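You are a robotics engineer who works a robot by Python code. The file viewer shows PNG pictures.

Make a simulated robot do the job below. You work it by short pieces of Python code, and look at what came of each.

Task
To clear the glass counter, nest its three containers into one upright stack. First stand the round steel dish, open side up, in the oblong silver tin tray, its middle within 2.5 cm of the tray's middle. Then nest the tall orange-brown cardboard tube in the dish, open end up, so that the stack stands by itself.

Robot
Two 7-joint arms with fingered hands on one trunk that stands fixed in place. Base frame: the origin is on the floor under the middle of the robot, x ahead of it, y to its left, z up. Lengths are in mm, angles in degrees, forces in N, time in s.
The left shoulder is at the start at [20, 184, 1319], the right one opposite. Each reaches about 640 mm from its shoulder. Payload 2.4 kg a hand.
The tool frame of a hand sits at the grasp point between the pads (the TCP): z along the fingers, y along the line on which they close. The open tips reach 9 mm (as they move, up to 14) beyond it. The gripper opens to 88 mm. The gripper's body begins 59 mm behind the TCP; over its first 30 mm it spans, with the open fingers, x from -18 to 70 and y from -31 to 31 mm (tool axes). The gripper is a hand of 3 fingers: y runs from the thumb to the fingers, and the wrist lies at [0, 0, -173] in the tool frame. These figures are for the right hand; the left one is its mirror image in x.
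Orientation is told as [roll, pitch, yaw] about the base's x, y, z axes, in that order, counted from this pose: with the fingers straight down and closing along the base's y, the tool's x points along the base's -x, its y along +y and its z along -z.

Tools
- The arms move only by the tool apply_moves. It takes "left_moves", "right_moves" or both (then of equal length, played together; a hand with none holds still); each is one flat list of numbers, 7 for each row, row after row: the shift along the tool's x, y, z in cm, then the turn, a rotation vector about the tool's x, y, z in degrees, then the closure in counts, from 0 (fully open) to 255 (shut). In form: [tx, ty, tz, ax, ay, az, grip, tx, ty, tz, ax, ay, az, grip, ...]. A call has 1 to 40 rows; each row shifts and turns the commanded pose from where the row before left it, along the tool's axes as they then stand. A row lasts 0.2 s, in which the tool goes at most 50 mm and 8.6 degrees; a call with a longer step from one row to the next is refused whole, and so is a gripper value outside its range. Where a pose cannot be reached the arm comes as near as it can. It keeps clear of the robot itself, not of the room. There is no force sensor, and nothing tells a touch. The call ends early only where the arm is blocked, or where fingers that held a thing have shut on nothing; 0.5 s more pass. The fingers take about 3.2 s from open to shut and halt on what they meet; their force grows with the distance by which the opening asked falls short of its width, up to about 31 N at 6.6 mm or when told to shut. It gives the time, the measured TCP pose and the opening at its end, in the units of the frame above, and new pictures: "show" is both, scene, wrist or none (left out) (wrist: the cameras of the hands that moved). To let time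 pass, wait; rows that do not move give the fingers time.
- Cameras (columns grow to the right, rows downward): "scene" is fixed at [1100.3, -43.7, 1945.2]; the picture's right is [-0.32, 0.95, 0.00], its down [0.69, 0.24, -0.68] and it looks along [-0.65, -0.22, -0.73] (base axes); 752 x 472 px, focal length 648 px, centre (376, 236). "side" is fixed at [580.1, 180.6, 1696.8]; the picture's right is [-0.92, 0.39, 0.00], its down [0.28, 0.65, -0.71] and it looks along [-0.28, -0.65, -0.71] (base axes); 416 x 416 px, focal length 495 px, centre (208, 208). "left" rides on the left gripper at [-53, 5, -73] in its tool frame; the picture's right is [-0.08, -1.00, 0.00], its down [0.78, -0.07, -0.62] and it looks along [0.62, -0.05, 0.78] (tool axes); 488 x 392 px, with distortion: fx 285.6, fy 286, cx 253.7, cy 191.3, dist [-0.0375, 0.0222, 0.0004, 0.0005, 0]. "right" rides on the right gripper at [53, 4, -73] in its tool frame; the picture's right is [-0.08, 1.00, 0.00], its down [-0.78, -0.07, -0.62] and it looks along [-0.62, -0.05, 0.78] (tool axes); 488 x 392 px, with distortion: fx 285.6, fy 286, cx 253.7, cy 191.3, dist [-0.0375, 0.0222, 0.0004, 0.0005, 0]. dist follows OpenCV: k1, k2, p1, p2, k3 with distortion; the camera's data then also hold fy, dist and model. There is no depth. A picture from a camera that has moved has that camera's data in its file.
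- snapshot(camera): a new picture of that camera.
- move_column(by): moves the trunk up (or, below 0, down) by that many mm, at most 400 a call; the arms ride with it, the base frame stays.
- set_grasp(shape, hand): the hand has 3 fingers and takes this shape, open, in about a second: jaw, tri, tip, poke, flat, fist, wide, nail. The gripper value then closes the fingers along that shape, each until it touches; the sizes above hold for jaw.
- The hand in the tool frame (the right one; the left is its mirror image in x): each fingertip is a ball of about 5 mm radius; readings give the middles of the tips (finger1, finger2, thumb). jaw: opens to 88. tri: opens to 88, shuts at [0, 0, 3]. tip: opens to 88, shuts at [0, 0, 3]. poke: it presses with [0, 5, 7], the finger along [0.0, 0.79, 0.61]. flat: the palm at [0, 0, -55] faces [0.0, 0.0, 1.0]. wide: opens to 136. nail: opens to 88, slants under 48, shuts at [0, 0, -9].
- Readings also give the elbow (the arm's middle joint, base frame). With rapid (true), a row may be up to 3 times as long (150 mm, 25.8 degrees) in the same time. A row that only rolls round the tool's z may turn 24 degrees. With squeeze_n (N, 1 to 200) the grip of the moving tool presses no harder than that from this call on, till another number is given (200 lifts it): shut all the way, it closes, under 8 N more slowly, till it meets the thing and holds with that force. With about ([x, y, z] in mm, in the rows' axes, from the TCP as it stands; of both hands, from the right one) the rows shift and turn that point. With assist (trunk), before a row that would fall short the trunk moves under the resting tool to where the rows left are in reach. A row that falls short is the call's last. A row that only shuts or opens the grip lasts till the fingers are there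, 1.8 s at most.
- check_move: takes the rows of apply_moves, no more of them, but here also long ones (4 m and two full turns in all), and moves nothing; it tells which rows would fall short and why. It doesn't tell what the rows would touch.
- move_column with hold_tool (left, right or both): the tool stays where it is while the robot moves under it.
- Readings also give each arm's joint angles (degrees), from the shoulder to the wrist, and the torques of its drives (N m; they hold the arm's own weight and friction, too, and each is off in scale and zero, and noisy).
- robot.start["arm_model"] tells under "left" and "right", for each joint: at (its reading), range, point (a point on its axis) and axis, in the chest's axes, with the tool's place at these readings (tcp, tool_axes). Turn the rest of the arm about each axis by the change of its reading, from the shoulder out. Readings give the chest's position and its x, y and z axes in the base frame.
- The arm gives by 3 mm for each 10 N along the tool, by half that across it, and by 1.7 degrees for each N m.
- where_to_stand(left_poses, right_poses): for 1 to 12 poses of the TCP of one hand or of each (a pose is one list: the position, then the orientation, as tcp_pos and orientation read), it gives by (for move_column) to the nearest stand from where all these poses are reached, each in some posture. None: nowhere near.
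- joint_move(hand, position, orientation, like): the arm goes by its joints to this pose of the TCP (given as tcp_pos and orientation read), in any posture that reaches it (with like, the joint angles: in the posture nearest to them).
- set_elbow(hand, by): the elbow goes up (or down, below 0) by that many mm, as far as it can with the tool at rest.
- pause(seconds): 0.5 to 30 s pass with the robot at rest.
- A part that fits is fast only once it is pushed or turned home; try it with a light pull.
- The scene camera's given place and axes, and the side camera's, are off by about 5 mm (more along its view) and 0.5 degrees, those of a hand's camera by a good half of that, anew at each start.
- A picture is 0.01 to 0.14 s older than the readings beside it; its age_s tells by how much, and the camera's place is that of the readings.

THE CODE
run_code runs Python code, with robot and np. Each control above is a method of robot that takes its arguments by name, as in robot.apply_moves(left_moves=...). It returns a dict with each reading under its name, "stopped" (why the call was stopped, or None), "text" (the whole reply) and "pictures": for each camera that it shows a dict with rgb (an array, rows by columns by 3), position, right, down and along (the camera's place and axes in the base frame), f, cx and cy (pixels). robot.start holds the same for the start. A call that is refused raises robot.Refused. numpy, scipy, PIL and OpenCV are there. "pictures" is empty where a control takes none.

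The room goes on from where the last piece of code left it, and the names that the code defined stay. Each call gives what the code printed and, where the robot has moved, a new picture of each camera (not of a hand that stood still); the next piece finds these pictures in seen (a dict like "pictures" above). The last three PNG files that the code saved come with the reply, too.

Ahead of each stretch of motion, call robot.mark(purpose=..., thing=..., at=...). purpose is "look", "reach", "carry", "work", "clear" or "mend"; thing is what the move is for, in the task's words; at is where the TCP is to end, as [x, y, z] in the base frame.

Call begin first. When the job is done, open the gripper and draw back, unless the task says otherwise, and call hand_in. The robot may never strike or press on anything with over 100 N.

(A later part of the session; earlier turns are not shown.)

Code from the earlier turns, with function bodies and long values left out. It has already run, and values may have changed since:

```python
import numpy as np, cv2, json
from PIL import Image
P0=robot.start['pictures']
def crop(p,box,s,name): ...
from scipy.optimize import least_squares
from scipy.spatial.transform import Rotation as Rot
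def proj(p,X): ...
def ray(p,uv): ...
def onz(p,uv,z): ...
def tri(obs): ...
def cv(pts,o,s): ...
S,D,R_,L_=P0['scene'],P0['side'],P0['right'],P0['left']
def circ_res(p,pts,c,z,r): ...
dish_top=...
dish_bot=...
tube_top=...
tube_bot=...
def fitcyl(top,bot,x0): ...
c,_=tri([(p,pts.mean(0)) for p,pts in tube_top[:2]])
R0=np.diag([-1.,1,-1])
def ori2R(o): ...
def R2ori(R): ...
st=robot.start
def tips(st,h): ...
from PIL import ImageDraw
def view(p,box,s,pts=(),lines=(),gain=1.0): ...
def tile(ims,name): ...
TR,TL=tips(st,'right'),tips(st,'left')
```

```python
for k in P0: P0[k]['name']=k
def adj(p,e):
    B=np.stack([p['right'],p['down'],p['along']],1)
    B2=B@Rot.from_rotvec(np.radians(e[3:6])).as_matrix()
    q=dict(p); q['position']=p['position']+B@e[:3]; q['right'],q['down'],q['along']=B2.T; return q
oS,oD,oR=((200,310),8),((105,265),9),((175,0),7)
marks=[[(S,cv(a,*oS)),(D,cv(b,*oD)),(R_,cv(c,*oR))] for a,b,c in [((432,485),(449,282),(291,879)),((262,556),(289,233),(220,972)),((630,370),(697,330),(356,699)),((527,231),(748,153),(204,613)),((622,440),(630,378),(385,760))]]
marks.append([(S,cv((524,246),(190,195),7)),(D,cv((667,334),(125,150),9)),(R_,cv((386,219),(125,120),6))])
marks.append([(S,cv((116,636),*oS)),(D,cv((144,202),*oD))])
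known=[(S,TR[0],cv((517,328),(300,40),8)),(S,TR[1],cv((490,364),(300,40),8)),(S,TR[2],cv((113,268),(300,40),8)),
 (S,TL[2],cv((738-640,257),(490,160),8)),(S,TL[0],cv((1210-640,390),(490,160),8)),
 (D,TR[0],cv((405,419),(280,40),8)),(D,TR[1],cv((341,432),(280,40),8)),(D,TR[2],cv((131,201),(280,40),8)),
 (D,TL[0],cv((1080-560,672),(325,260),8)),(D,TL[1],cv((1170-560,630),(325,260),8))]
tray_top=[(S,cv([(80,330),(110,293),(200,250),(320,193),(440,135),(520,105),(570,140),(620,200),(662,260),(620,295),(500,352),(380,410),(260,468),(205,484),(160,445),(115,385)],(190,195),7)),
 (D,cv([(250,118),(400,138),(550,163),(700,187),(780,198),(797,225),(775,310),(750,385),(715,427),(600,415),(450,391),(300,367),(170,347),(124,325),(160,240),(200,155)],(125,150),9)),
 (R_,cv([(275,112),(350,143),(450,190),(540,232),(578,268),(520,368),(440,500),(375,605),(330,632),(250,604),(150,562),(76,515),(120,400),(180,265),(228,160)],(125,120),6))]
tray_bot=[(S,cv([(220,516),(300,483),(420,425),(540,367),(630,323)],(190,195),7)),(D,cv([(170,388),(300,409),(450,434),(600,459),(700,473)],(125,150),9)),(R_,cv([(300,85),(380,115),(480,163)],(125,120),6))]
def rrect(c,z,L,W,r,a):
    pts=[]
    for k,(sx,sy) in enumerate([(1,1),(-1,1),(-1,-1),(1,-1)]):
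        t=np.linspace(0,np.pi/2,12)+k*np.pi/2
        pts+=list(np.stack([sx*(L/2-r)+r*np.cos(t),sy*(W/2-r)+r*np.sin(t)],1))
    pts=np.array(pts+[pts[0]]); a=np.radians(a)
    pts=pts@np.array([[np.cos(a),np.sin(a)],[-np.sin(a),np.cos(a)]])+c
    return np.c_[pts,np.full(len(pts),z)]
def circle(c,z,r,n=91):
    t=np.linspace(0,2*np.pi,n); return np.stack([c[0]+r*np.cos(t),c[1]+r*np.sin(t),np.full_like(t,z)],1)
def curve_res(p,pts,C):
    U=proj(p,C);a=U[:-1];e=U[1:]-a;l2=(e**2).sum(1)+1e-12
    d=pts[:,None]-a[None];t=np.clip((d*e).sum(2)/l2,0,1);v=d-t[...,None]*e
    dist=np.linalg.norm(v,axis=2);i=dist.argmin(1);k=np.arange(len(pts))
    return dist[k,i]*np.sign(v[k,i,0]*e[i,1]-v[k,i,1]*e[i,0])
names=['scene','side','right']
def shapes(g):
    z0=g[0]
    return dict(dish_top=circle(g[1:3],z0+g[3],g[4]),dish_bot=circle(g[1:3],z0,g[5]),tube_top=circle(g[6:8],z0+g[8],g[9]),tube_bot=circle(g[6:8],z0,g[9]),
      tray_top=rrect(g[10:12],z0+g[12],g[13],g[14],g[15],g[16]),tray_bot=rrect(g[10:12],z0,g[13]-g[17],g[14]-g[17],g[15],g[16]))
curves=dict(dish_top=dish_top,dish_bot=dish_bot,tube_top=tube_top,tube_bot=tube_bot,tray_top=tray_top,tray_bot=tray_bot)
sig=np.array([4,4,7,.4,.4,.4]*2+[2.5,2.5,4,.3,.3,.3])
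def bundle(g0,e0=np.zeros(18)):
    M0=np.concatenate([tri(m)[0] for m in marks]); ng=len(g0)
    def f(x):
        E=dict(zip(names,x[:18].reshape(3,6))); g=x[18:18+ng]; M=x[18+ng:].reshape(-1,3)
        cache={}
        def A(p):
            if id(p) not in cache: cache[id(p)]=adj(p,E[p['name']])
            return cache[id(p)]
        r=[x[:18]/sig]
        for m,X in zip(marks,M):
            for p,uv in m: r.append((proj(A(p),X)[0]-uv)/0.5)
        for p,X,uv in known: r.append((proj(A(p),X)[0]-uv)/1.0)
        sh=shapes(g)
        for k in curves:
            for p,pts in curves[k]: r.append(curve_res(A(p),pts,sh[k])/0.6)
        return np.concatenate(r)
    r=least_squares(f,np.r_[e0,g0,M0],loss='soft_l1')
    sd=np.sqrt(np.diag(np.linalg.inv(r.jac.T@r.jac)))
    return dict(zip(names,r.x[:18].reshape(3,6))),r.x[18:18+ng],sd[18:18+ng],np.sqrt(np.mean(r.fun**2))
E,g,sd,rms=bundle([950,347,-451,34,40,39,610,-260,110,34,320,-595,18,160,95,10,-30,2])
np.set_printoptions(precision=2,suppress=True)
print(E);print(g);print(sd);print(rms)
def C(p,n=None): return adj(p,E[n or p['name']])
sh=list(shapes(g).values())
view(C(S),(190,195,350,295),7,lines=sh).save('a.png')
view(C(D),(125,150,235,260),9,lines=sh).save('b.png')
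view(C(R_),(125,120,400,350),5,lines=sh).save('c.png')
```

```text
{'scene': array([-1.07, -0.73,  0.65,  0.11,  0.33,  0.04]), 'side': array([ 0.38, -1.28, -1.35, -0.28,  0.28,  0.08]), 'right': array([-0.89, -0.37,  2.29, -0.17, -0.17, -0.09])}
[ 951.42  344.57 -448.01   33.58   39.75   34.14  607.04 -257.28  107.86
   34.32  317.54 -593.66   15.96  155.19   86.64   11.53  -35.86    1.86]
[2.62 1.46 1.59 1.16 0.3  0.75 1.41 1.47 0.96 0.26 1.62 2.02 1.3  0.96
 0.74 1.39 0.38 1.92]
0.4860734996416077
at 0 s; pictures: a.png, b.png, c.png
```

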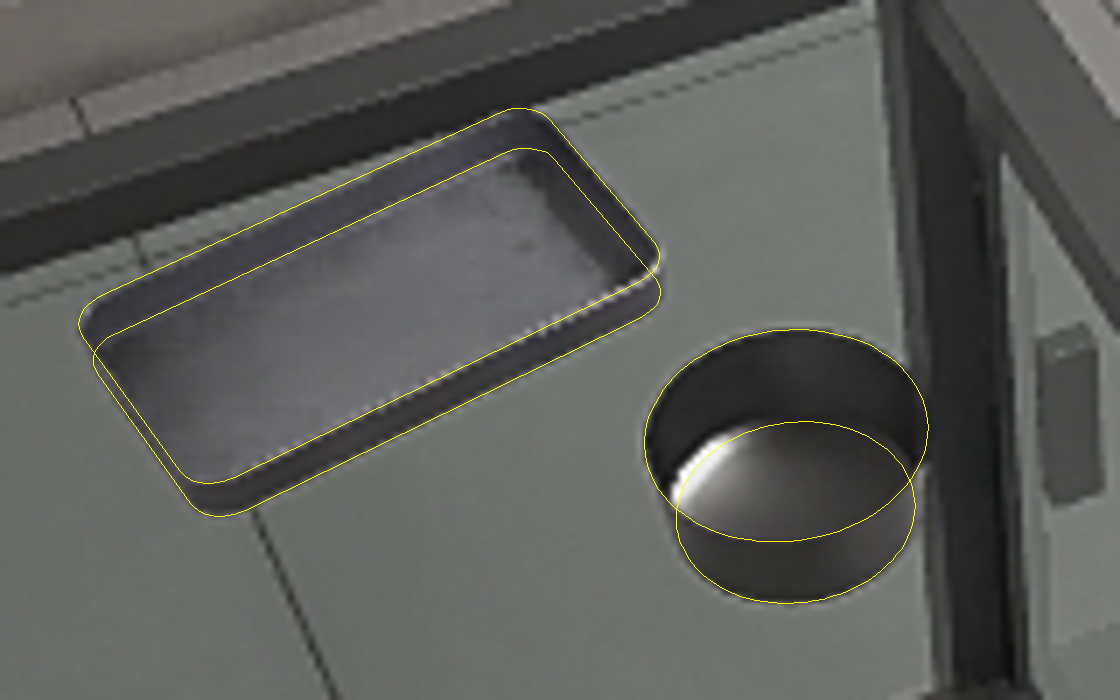

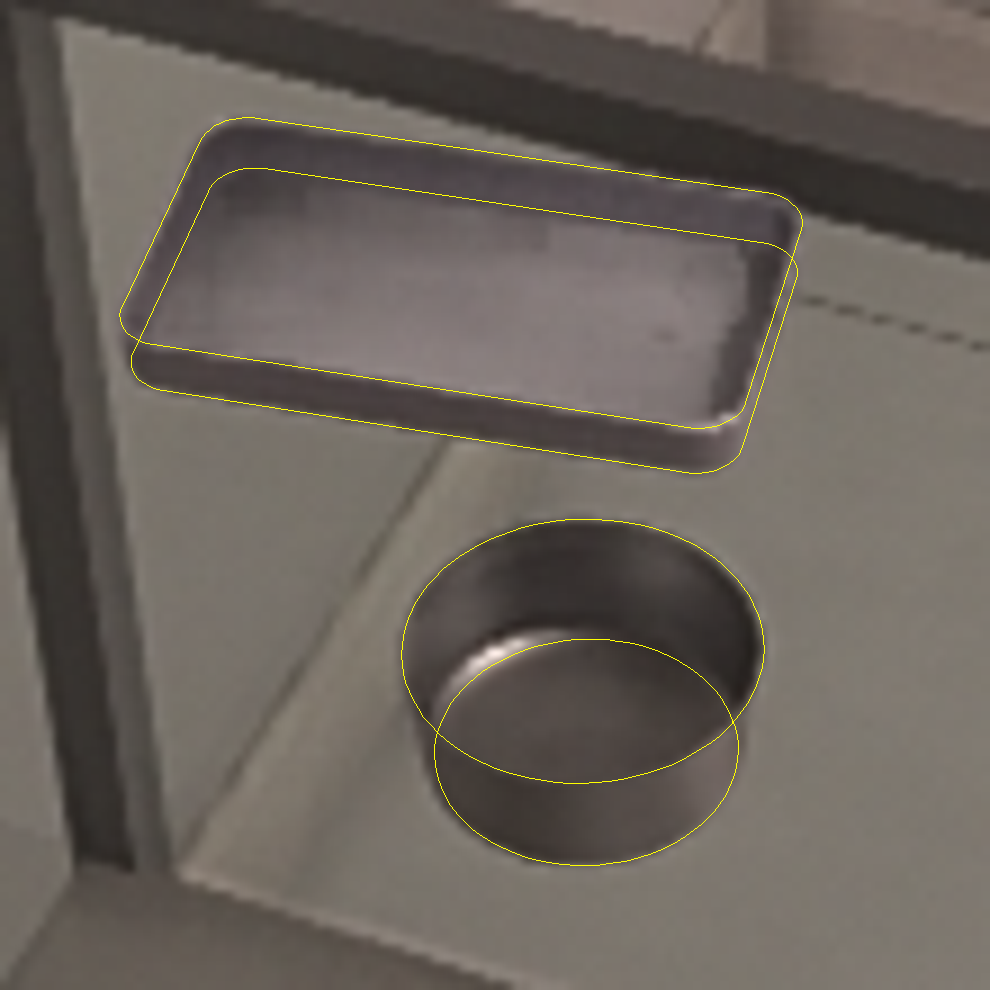

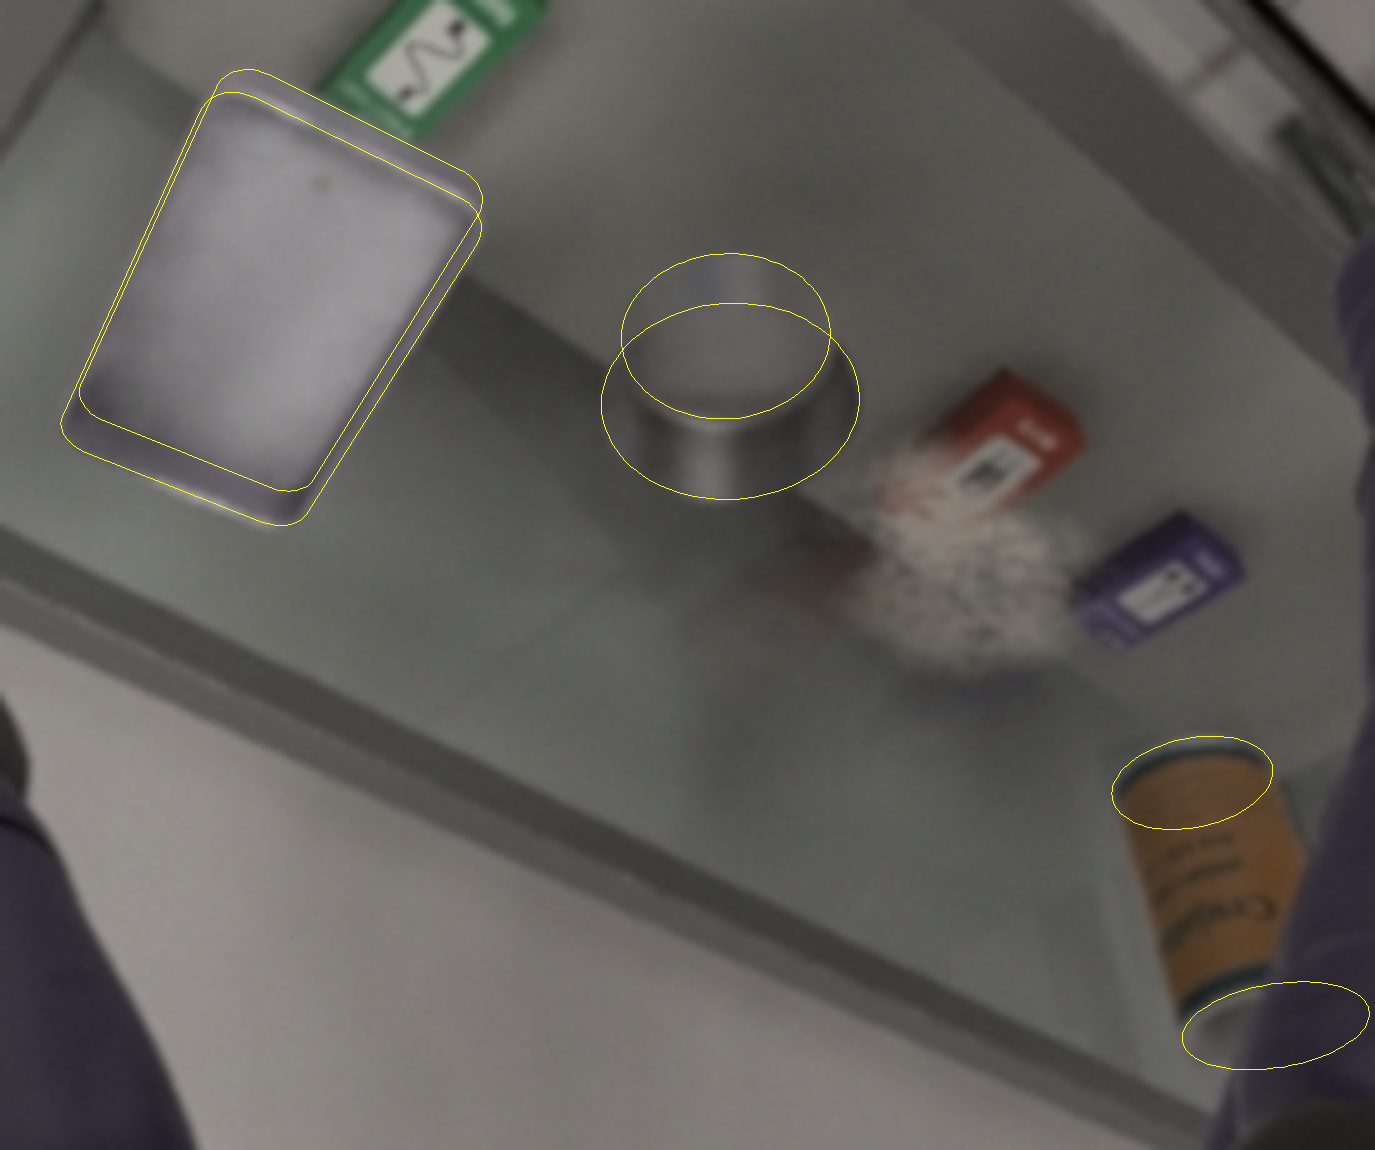

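```python
Rr=ori2R(st['right_orientation']); pr=np.array(st['right_tcp_pos'])
def intool(uv,x):
    p=C(R_); o=(p['position']-pr)@Rr; d=ray(p,np.array(uv)/3)@Rr
    return o+d*(x-o[0])/d[0]
for x in (6,7,8,9):
    print(x,'thumb',intool((252,575),x),intool((231,740),x),'finger',intool((1332,436),x+8),intool((1384,610),x+8))
def Rtilt(az,tilt,flip=False):
    # fingers lean outward toward azimuth az; flip: camera on the upper/outer side
    R=Rot.from_euler('z',az,degrees=True).as_matrix()@Rot.from_euler('y',-tilt,degrees=True).as_matrix()@R0
    if flip: R=R@Rot.from_euler('z',180,degrees=True).as_matrix()
    return R
def pose(p,R): return [float(v) for v in list(p)+list(R2ori(R))]
for flip in (False,True):
    print('flip',flip, Rtilt(-86,28,flip))
    for nm,p,az,t in [('dish',(344.6,-448,976),-50,28),('dish',(344.6,-448,976),-86,28),('tray',(317.5,-593.7,977),-86,28),('tray',(317.5,-593.7,977),-86,22),('tube',(607,-257,1030),-7,65),('tube',(607,-257,1030),-7,80),('tubeplace',(317.5,-593.7,1032),-54,65),('tubeplace',(317.5,-593.7,1032),-54,80)]:
        r=robot.where_to_stand(right_poses=[pose(p,Rtilt(az,t,flip))]); print(nm,az,t,r['text'])
```

```text
6 thumb [  6.   -50.85  -7.5 ] [  6.   -42.18 -28.48] finger [14.   45.73 -9.22] [ 14.    38.3  -30.25]
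7 thumb [  7.   -49.69  -8.87] [  7.   -41.21 -29.39] finger [ 15.    44.6  -10.84] [ 15.    37.36 -31.31]
8 thumb [  8.   -48.54 -10.24] [  8.   -40.24 -30.31] finger [ 16.    43.46 -12.45] [ 16.    36.42 -32.37]
9 thumb [  9.   -47.38 -11.61] [  9.   -39.27 -31.23] finger [ 17.    42.33 -14.07] [ 17.    35.48 -33.43]
flip False [[-0.06  1.    0.03]
 [ 0.88  0.07 -0.47]
 [-0.47  0.   -0.88]]
dish -50 28 by: -100.0
dish -86 28 by: -200.0
tray -86 28 by: -200.0
tray -86 22 by: None
tube -7 65 by: -200.0
tube -7 80 by: -200.0
tubeplace -54 65 by: -100.0
tubeplace -54 80 by: -100.0
flip True [[ 0.06 -1.    0.03]
 [-0.88 -0.07 -0.47]
 [ 0.47  0.   -0.88]]
dish -50 28 by: -100.0
dish -86 28 by: -200.0
tray -86 28 by: -200.0
tray -86 22 by: None
tube -7 65 by: -200.0
tube -7 80 by: -200.0
tubeplace -54 65 by: -100.0
tubeplace -54 80 by: -100.0
at 0 s; pictures: scene, side
```

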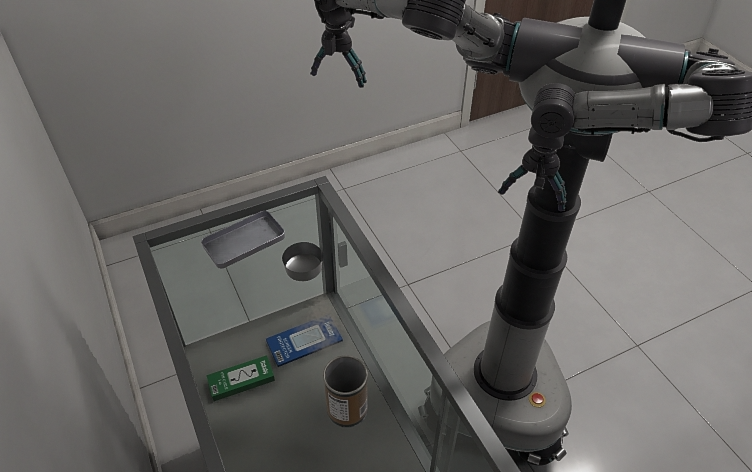

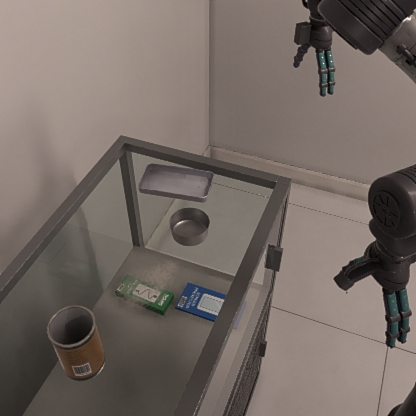

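```python
Rd=Rtilt(-88,30)
print(robot.where_to_stand(right_poses=[pose((344.6,-448,977),Rd),pose((317.5,-593.7,978),Rd),pose((317.5,-593.7,1030),Rd),pose((607,-257,1030),Rtilt(-7,65)),pose((607,-257,1070),Rtilt(-7,65))])['text'])
robot.mark(purpose='reach',thing='round steel dish',at=[344.6,-447,977])
r=robot.move_column(by=-200); print(r['text'])
```

```text
by: None
time_s: 3.0
left_tcp_pos: [272.8, -44.5, 1005.4]
left_orientation: [0.1, 0.0, 0.2]
left_grip_width: 87.8
left_shape: jaw
left_fingertips: [[-7.6, 49.0, 2.9], [8.0, 48.3, 2.8], [-0.9, -50.5, 2.6]]
left_joint angles: [116.2, 2.9, 76.5, 96.5, 115.4, 76.3, -2.6]
left_joint torques: [4.99, 0.16, 1.26, -0.92, 0.0, -0.03, 0.02]
left_elbow: [238.7, 171.3, 1220.5]
right_tcp_pos: [110.8, -451.4, 1049.3]
right_orientation: [0.1, -0.1, 0.1]
right_grip_width: 88.2
right_shape: jaw
right_fingertips: [[8.8, 49.5, 4.1], [-7.9, 48.8, 3.6], [0.5, -50.3, 2.9]]
right_joint angles: [129.2, 10.1, -95.8, 112.2, -125.8, 74.6, -29.4]
right_joint torques: [3.26, -2.23, -2.46, -1.36, 0.08, -0.1, 0.01]
right_elbow: [197.5, -253.7, 1268.0]
trunk travel left (down, up): [-332.0, 498.0]
chest position: [-0.3, 0.3, 1118.2]
chest axes: [[1.0, 0.0, -0.0002], [0.0, 1.0, 0.0001], [0.0002, -0.0001, 1.0]]
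at 3 s; pictures: scene, right, left, side
```

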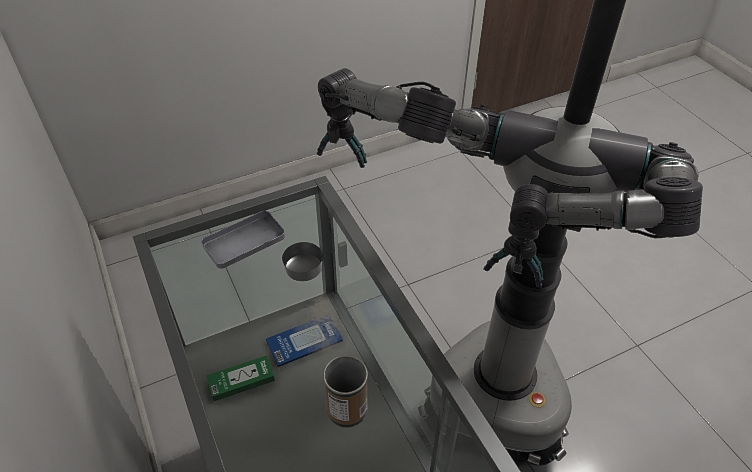

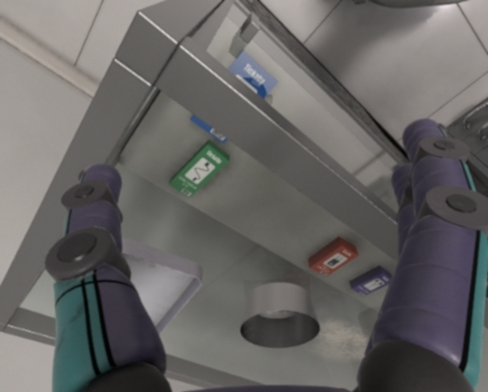

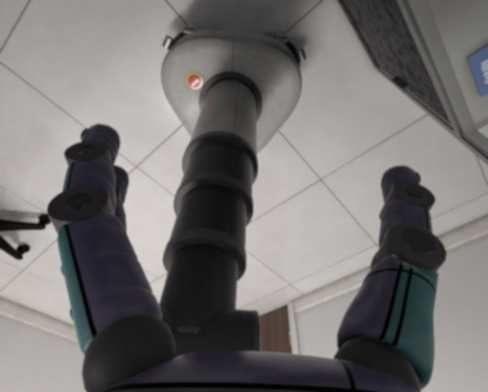

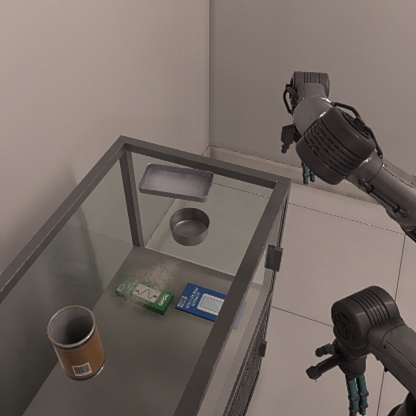

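```python
P1=dict(seen); st1=r
for k in P1: P1[k]['name']=k
from scipy.spatial.transform import Slerp
cur=[np.array([109.5,-451.3,1049.5]),ori2R([0.05,-0.05,0.05])]
def rows_of(poses,grip,start=None):
    p,R=start or cur; out=[]
    gs=grip if hasattr(grip,'__len__') else [grip]*len(poses)
    for (q,Q),gv in zip(poses,gs):
        q=np.array(q,float)
        out+=list((q-p)@R/10)+list(np.degrees(Rot.from_matrix(R.T@Q).as_rotvec()))+[gv]; p,R=q,Q
    return [float(v) for v in out]
def chk(poses): return robot.check_move(right_moves=rows_of(poses,0))['text']
for az,t in [(-88,30),(-85,32),(-80,30),(-88,35)]:
    Q=Rtilt(az,t)
    print(az,t,chk([((344.6,-440,1020),Q),((344.6,-447,977),Q),((344.6,-447,1020),Q),((317.5,-592.5,1010),Q),((317.5,-592.5,978),Q),((317.5,-580,1020),Q)]))
for t in (60,65,70):
    print(t,chk([((540,-249,1070),Rtilt(-7,t)),((607,-257,1030),Rtilt(-7,t)),((605,-257,1080),Rtilt(-7,t)),((317.5,-593,1080),Rtilt(-54,t)),((317.5,-593,1032),Rtilt(-54,t))]))
view(C(P1['right']),(110,230,340,360),6,lines=sh).save('a.png')
view(C(P1['right']),(110,230,340,360),6,gain=1.4).save('b.png')
view(C(P1['right']),(160,130,240,205),8,gain=1.4).save('c.png')
```

```text
-88 30 every row is in reach
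right fingertips at the last pose, as now bent (base frame): [[365.0, -574.0, 1012.0], [366.0, -588.0, 1020.0], [267.0, -584.0, 1017.0]]
-85 32 every row is in reach
right fingertips at the last pose, as now bent (base frame): [[365.0, -572.0, 1012.0], [366.0, -585.0, 1020.0], [267.0, -586.0, 1017.0]]
-80 30 every row is in reach
right fingertips at the last pose, as now bent (base frame): [[364.0, -567.0, 1012.0], [367.0, -581.0, 1020.0], [268.0, -591.0, 1017.0]]
-88 35 every row is in reach
right fingertips at the last pose, as now bent (base frame): [[366.0, -575.0, 1012.0], [366.0, -588.0, 1021.0], [267.0, -584.0, 1017.0]]
60 every row is in reach
right fingertips at the last pose, as now bent (base frame): [[356.0, -564.0, 1022.0], [361.0, -571.0, 1036.0], [278.0, -625.0, 1030.0]]
65 every row is in reach
right fingertips at the last pose, as now bent (base frame): [[357.0, -565.0, 1022.0], [361.0, -570.0, 1037.0], [278.0, -625.0, 1030.0]]
70 every row is in reach
right fingertips at the last pose, as now bent (base frame): [[357.0, -566.0, 1023.0], [360.0, -570.0, 1038.0], [278.0, -625.0, 1031.0]]
at 3 s; pictures: scene, side, a.png, b.png, c.png
```

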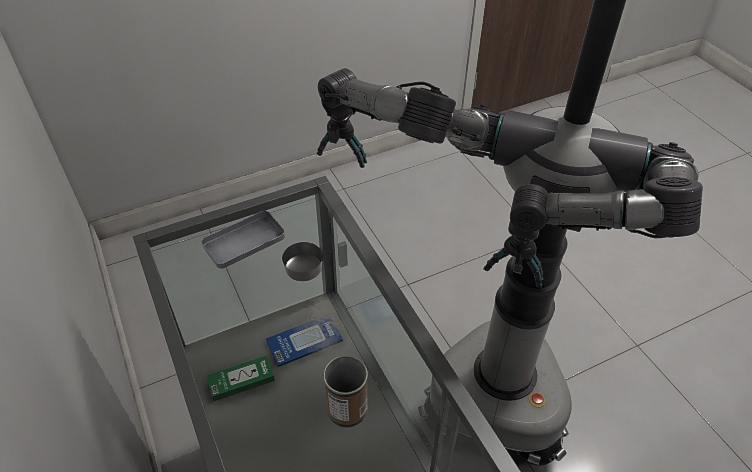

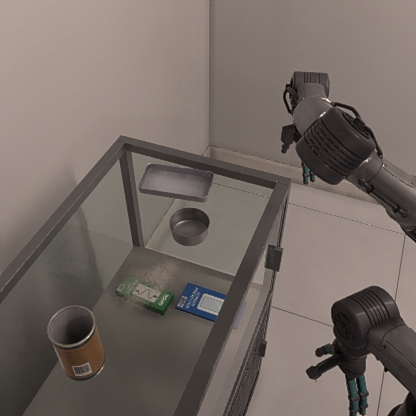

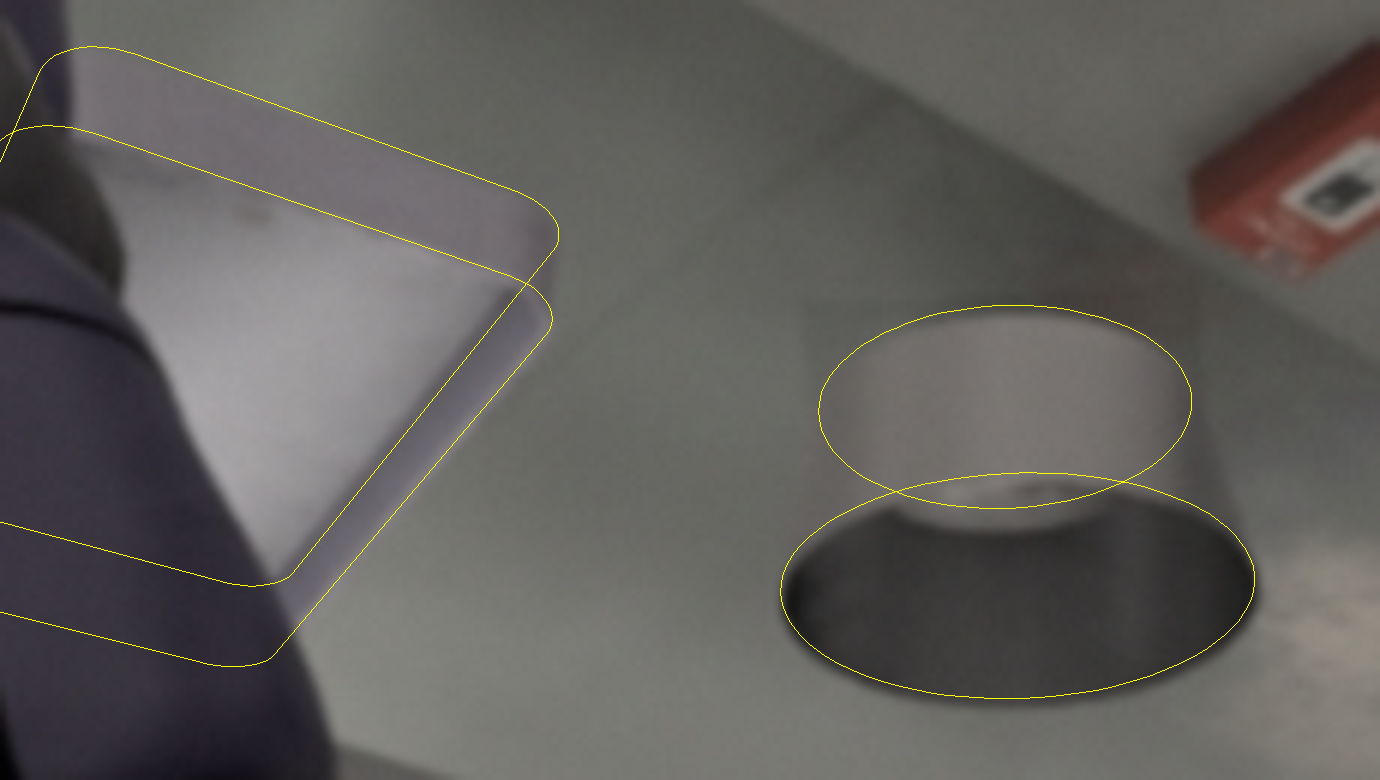

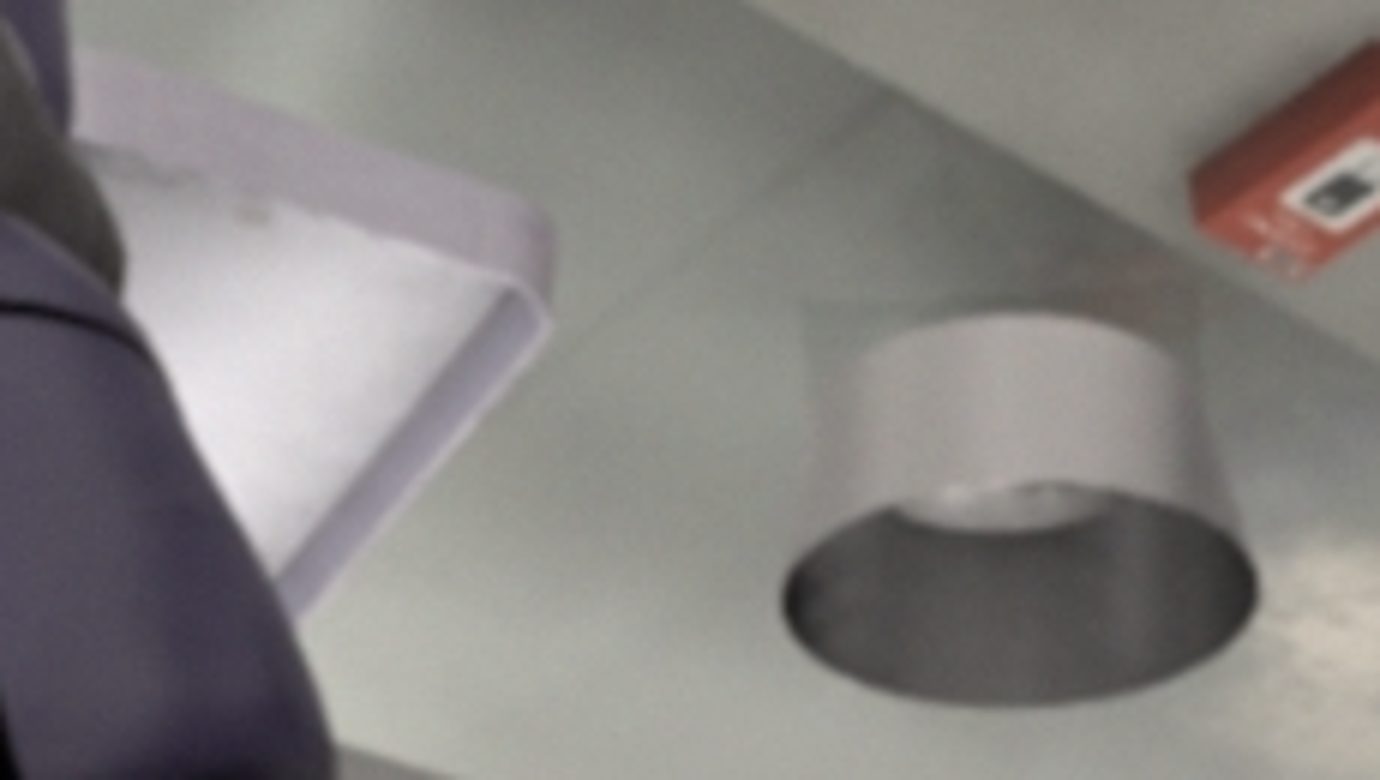

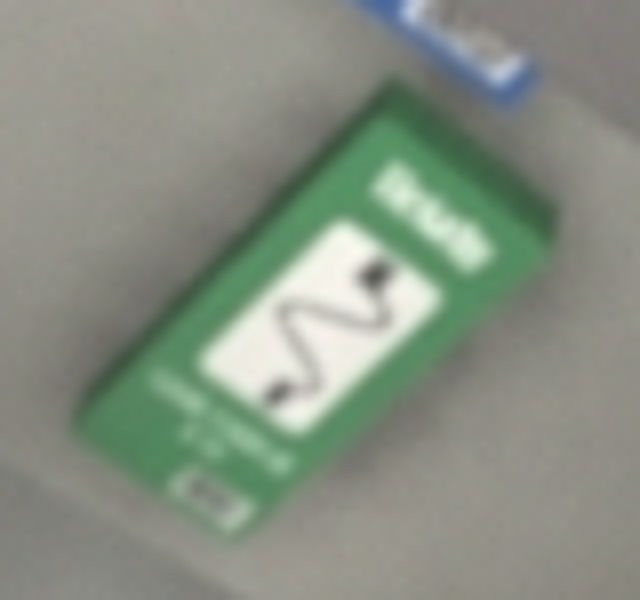

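```python
def prof(n,a=0.25,b=0.25):
    t=(np.arange(2000)+.5)/2000
    v=np.ones_like(t)
    if a>0: v=np.minimum(v,np.sin(np.clip(t/a,0,1)*np.pi/2))
    if b>0: v=np.minimum(v,np.sin(np.clip((1-t)/b,0,1)*np.pi/2))
    s=np.r_[0,np.cumsum(v)]/v.sum()
    return np.interp(np.arange(1,n+1)/n,np.linspace(0,1,2001),s)
def bez(cp,s):
    cp=np.array(cp,float); from math import comb
    t=np.linspace(0,1,500)[:,None];n=len(cp)-1
    X=sum(comb(n,i)*t**i*(1-t)**(n-i)*cp[i] for i in range(n+1))
    L=np.r_[0,np.cumsum(np.linalg.norm(np.diff(X,axis=0),axis=1))];L/=max(L[-1],1e-9)
    return np.stack([np.interp(s,L,X[:,k]) for k in range(3)],1)
def path(cps,Q,n,a=.25,b=.25,start=None):
    p,R=start or cur; s=prof(n,a,b)
    X=bez([p]+list(cps),s); Rs=Slerp([0,1],Rot.from_matrix([R,Q]))(np.clip(s,0,1)).as_matrix()
    return list(zip(X,Rs))
def go(poses,grip,**kw):
    global cur
    r=robot.apply_moves(right_moves=rows_of(poses,grip),**kw)
    cur=[np.array(poses[-1][0],float),poses[-1][1]]
    print('stopped',r['stopped']); print('\n'.join(l for l in r['text'].splitlines() if not l.startswith('left')))
    print('cmd',cur[0],R2ori(cur[1]))
    return r
Rd=Rtilt(-88,30)
ps=path([(230,-425,1052),(335,-410,1048),(344.8,-427,1012)],Rd,14)
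t=chk(ps);print(t)
if 'every row is in reach' in t:
    robot.mark(purpose='reach',thing='round steel dish',at=[344.8,-447,977])
    st2=go(ps,0)
```

```text
every row is in reach
right fingertips at the last pose, as now bent (base frame): [[393.0, -421.0, 1004.0], [394.0, -435.0, 1012.0], [294.0, -431.0, 1009.0]]
stopped None
time_s: 6.2
right_tcp_pos: [343.2, -428.2, 1010.7]
right_orientation: [0.0, -29.9, -87.8]
right_grip_width: 88.2
right_shape: jaw
right_fingertips: [[8.8, 49.5, 4.1], [-7.9, 48.8, 3.6], [0.5, -50.3, 2.9]]
right_joint angles: [94.5, -17.6, -93.7, 91.4, -101.8, 65.8, 105.0]
right_joint torques: [7.28, 0.12, -3.62, 0.18, 0.05, -0.2, -0.01]
right_elbow: [254.9, -136.9, 1137.6]
right joints allow a turn about the tool's z of: [60.0, -310.0]
trunk travel left (down, up): [-332.0, 498.0]
chest position: [-0.3, 0.4, 1118.1]
chest axes: [[1.0, 0.0, -0.0003], [0.0, 1.0, 0.0001], [0.0003, -0.0001, 1.0]]
cmd [ 344.8 -427.  1012. ] [  0. -30. -88.]
at 6 s; pictures: scene, right, side
```

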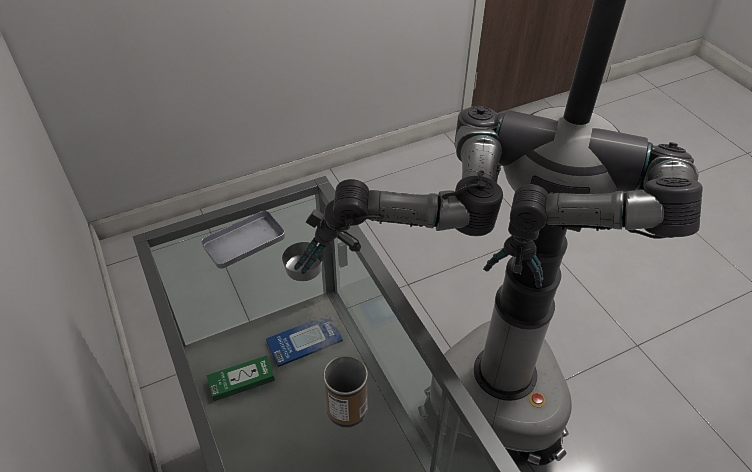

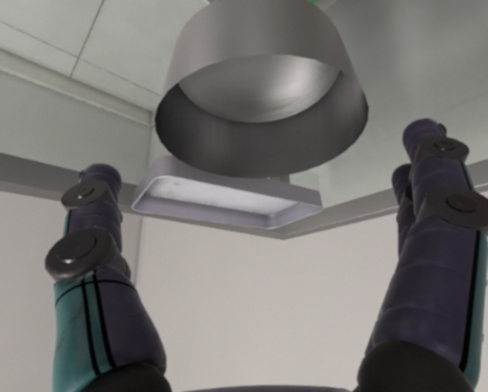

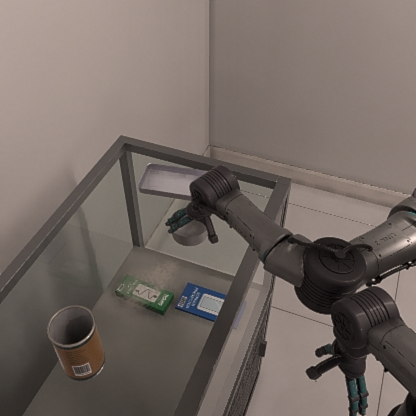

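```python
P2=dict(seen)
for k in P2: P2[k]['name']=k
view(C(P2['right']),(120,0,390,240),5,lines=sh,gain=1.3).save('a.png')
view(C(P2['right']),(120,0,390,240),5,gain=1.3).save('b.png')
T2=tips(st2,'right')
tile([view(C(P2['scene']),(270,200,370,290),7,T2,gain=1.5),view(C(P2['side']),(150,170,240,260),7,T2,gain=1.5)],'c.png')
print(P2['right']['position'],(P2['right']['position']-np.array(st2['right_tcp_pos']))@ori2R(st2['right_orientation']))
print((P1['right']['position']-np.array(st1['right_tcp_pos']))@ori2R(st1['right_orientation']),(R_['position']-pr)@Rr)
```

```text
[ 343.9 -346.1 1047.6] [ 52.7    3.85 -72.87]
[ 55.86   3.33 -75.59] [ 53.17   3.43 -72.79]
at 6 s; pictures: a.png, b.png, c.png
```

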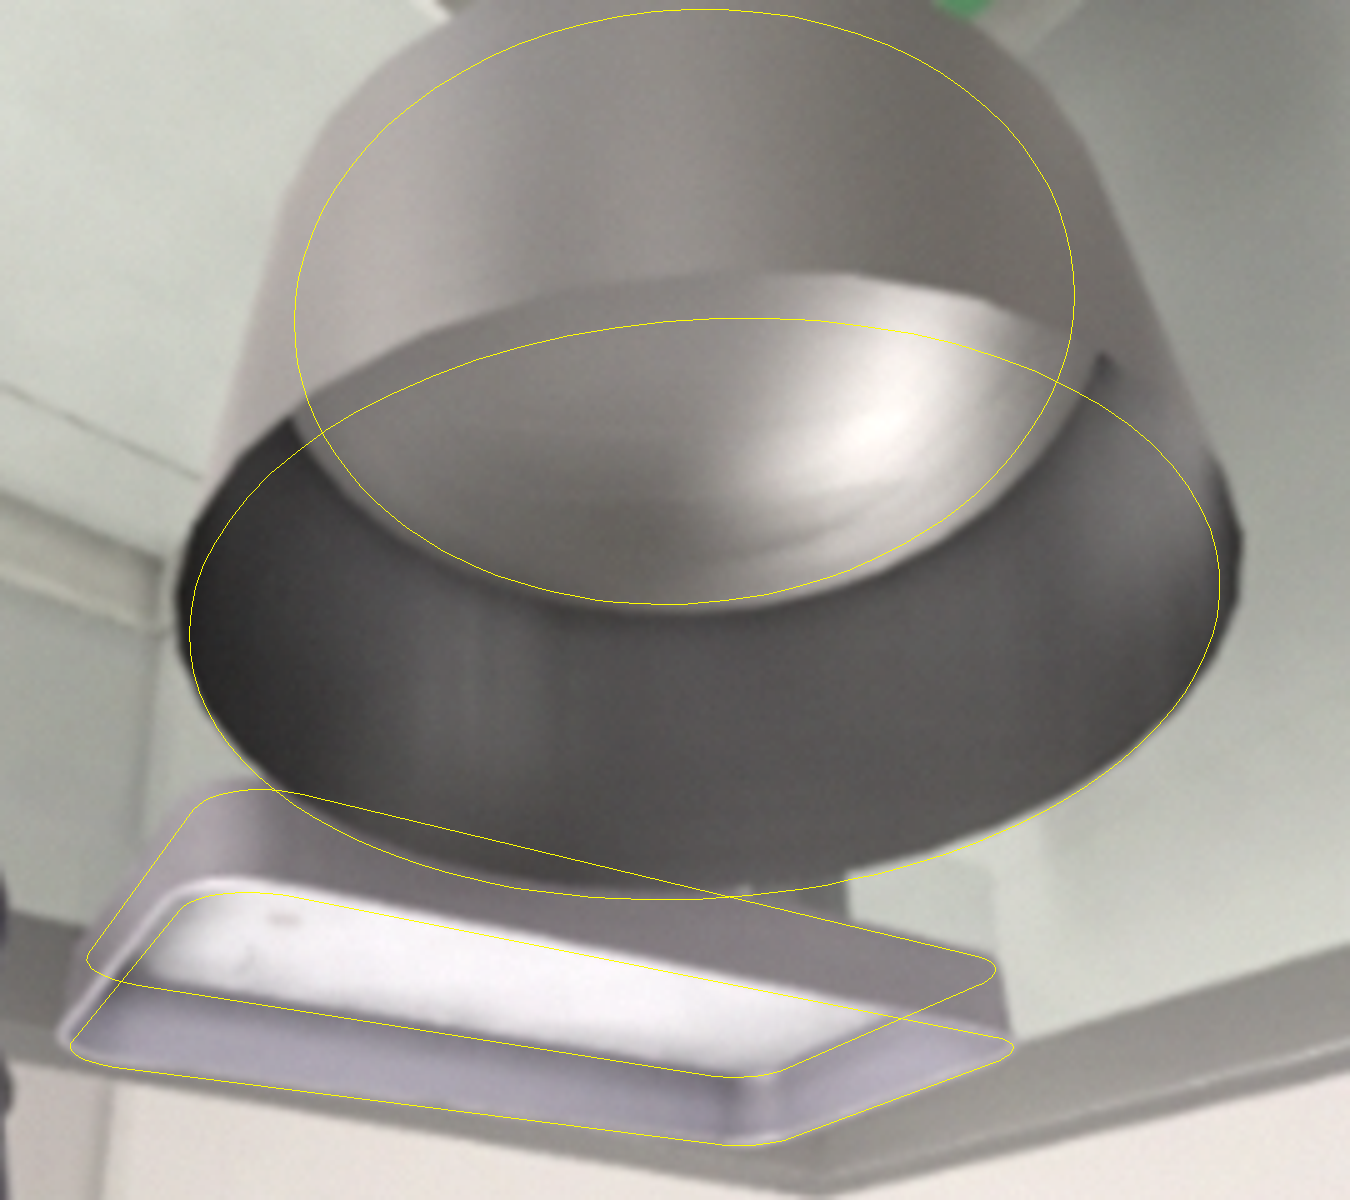

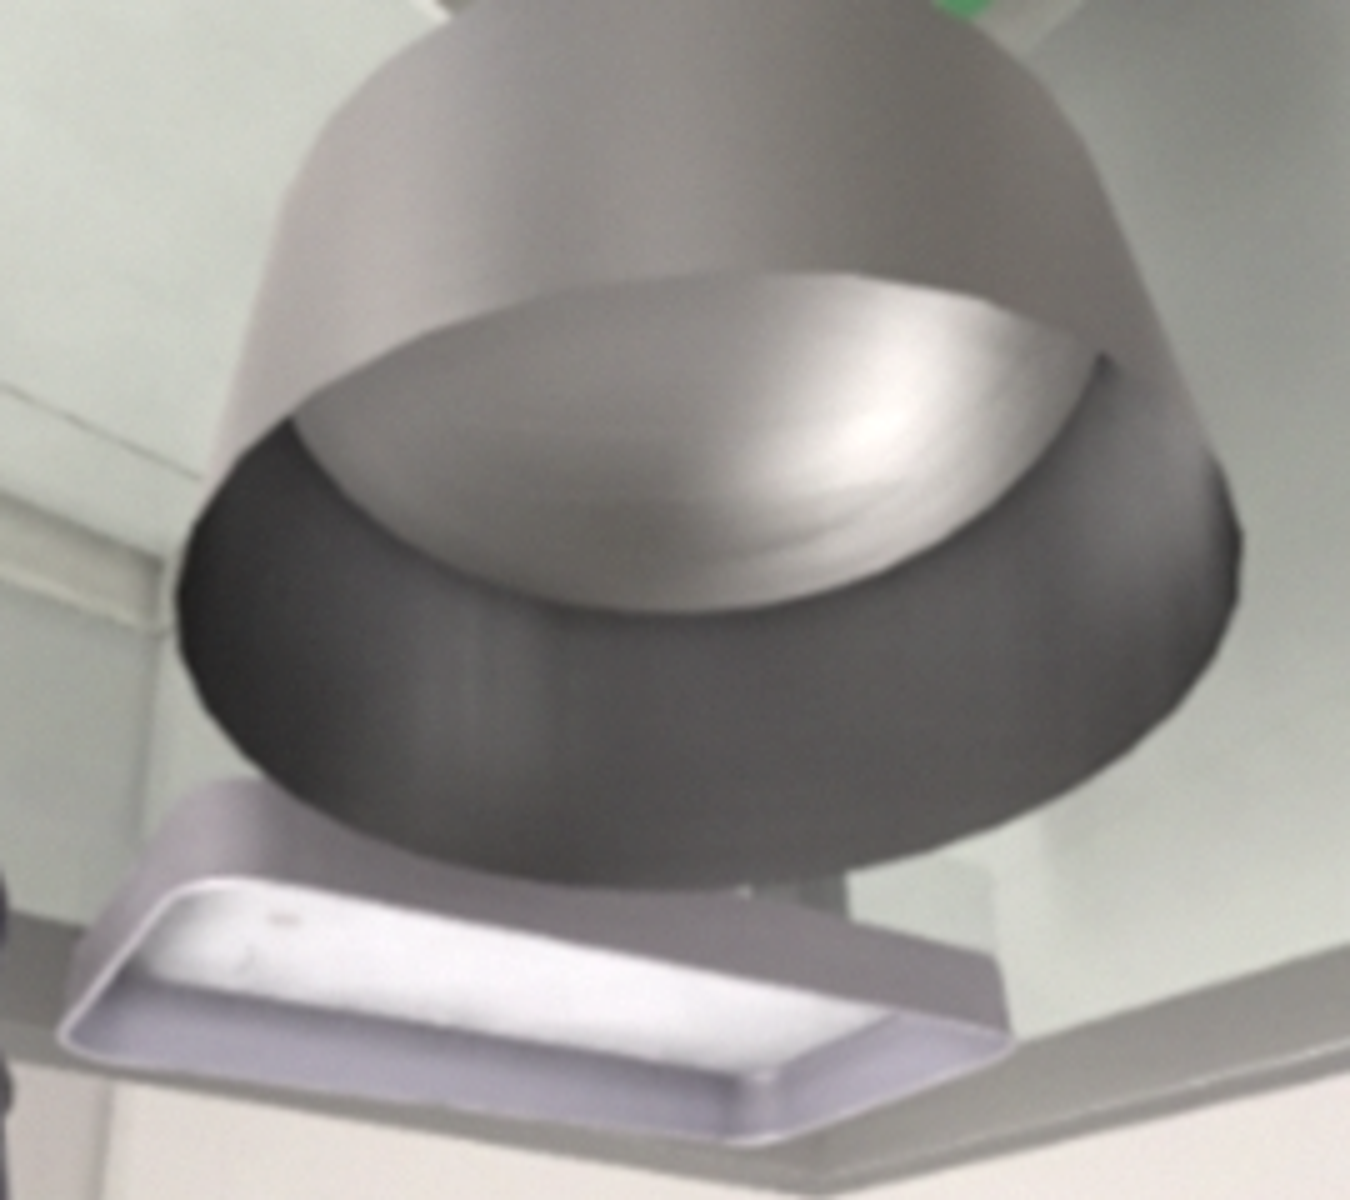

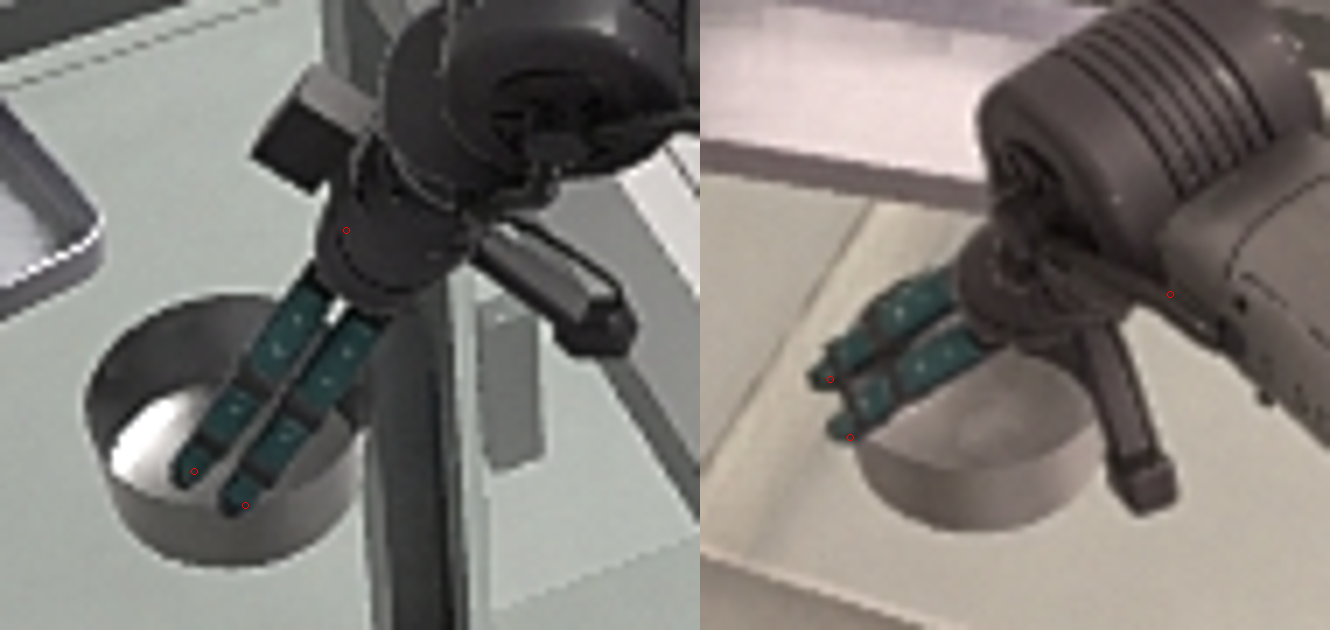

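```python
R1,R2=P1['right'],P2['right']
o1=((110,230),6); o2=((120,0),5)
dish_top+= [(R1,cv([(782,602),(820,540),(890,504),(1020,481),(1140,495),(1220,533),(1260,590),(1220,655),(1130,694),(1010,708),(890,691),(815,655)],*o1)),
 (R2,cv([(175,600),(195,520),(290,417),(420,340),(560,293),(700,273),(850,275),(980,300),(1105,352),(1215,460),(1243,545),(1228,625),(1160,725),(1040,808),(860,871),(660,891),(480,872),(330,818),(220,715)],*o2))]
dish_bot+= [(R1,cv([(880,342),(940,319),(1020,311),(1100,322),(1150,345)],*o1)),(R2,cv([(330,125),(385,65),(470,12),(965,18),(1035,72)],*o2))]
tray_top+= [(R1,cv([(120,150),(300,207),(480,268),(530,290),(551,322),(480,412),(400,505),(310,612)],*o1)),
 (R2,cv([(225,879),(330,893),(500,925),(700,966),(900,1009),(1000,1030),(1010,1046),(900,1096),(800,1136),(750,1146),(600,1128),(400,1102),(200,1074),(90,1058),(58,1035),(100,975),(165,900)],*o2))]
tray_bot+= [(R1,cv([(130,56),(300,117),(480,181),(535,205)],*o1)),(R2,cv([(235,777),(190,800),(130,872),(850,922),(960,948)],*o2))]
marks[0].append((R1,cv((376,275),(160,130),8))); marks[1].append((R1,cv((277,396),(160,130),8))); marks[6].append((R1,cv((211,499),(160,130),8)))
marks[5]+= [(R1,cv((254,214),*o1)),(R2,cv((283,918),*o2))]
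known+= [(P2['scene'],T2[0],cv((241,497),(270,200),7)),(P2['scene'],T2[1],cv((192,468),(270,200),7)),(P2['side'],T2[0],cv((148,428),(150,170),7)),(P2['side'],T2[1],cv((129,376),(150,170),7))]
curves['dish_floor']=[(R2,cv([(300,430),(360,510),(460,575),(570,606),(690,614),(820,594),(950,535),(1040,455),(1090,375)],*o2)),(R1,cv([(905,513),(1000,533),(1090,513)],*o1))]
_sh=shapes
def shapes(g):
    d=_sh(g); d['dish_floor']=circle(g[1:3],g[0]+g[18],g[19]); return d
views=[R_,R1,R2]
def bundle(g0,E0):
    M0=np.concatenate([tri(m)[0] for m in marks]); ng=len(g0); nv=6*len(views)
    def f(x):
        E=dict(zip(names,x[:18].reshape(3,6))); g=x[18:18+ng]; V=x[18+ng:18+ng+nv].reshape(-1,6); M=x[18+ng+nv:].reshape(-1,3)
        cache={id(p):adj(p,E['right']+v) for p,v in zip(views,V)}
        def A(p):
            if id(p) not in cache: cache[id(p)]=adj(p,E[p['name']])
            return cache[id(p)]
        r=[x[:18]/sig,(V/np.array([1,1,1,.12,.12,.12])).ravel()]
        for m,X in zip(marks,M):
            for p,uv in m: r.append((proj(A(p),X)[0]-uv)/0.5)
        for p,X,uv in known: r.append((proj(A(p),X)[0]-uv)/1.0)
        sh=shapes(g)
        for k in curves:
            for p,pts in curves[k]: r.append(curve_res(A(p),pts,sh[k])/0.6)
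        return np.concatenate(r)
    r=least_squares(f,np.r_[np.concatenate([E0[n] for n in names]),g0,np.zeros(nv),M0],loss='soft_l1',max_nfev=40)
    sd=np.sqrt(np.diag(np.linalg.inv(r.jac.T@r.jac)))
    return dict(zip(names,r.x[:18].reshape(3,6))),r.x[18:18+ng],sd[18:18+ng],np.sqrt(np.mean(r.fun**2)),r.x[18+ng:18+ng+nv].reshape(-1,6)
E,g,sd,rms,V=bundle(np.r_[g,2,36],E)
print(E);print(g);print(sd);print(rms);print(V)
sh=list(shapes(g).values())
view(adj(R2,E['right']+V[2]),(120,0,390,240),5,lines=sh,gain=1.3).save('a.png')
view(C(R2),(0,0,488,392),3,T2,gain=1.3).save('b.png')
```

```text
{'scene': array([-1.47, -0.94,  0.94,  0.08,  0.38, -0.08]), 'side': array([ 0.19, -2.27, -1.63, -0.39,  0.28,  0.04]), 'right': array([-0.47,  0.63,  4.45, -0.11,  0.01, -0.07])}
[ 952.43  345.55 -446.53   33.42   39.52   34.79  607.45 -256.06  107.45
   34.33  318.53 -592.04   14.83  155.43   86.66   12.31  -35.92    0.74
    2.41   35.29]
[1.56 0.89 0.93 0.47 0.19 0.34 0.98 1.02 0.82 0.24 0.95 1.08 0.47 0.73
 0.55 0.99 0.28 1.   0.63 0.41]
0.5886790530756609
[[ 0.02 -0.16 -0.91 -0.05 -0.04  0.03]
 [ 0.06  0.11  0.52 -0.02  0.02 -0.02]
 [-0.16  0.15  0.43  0.06  0.02 -0.02]]
at 6 s; pictures: a.png, b.png
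```

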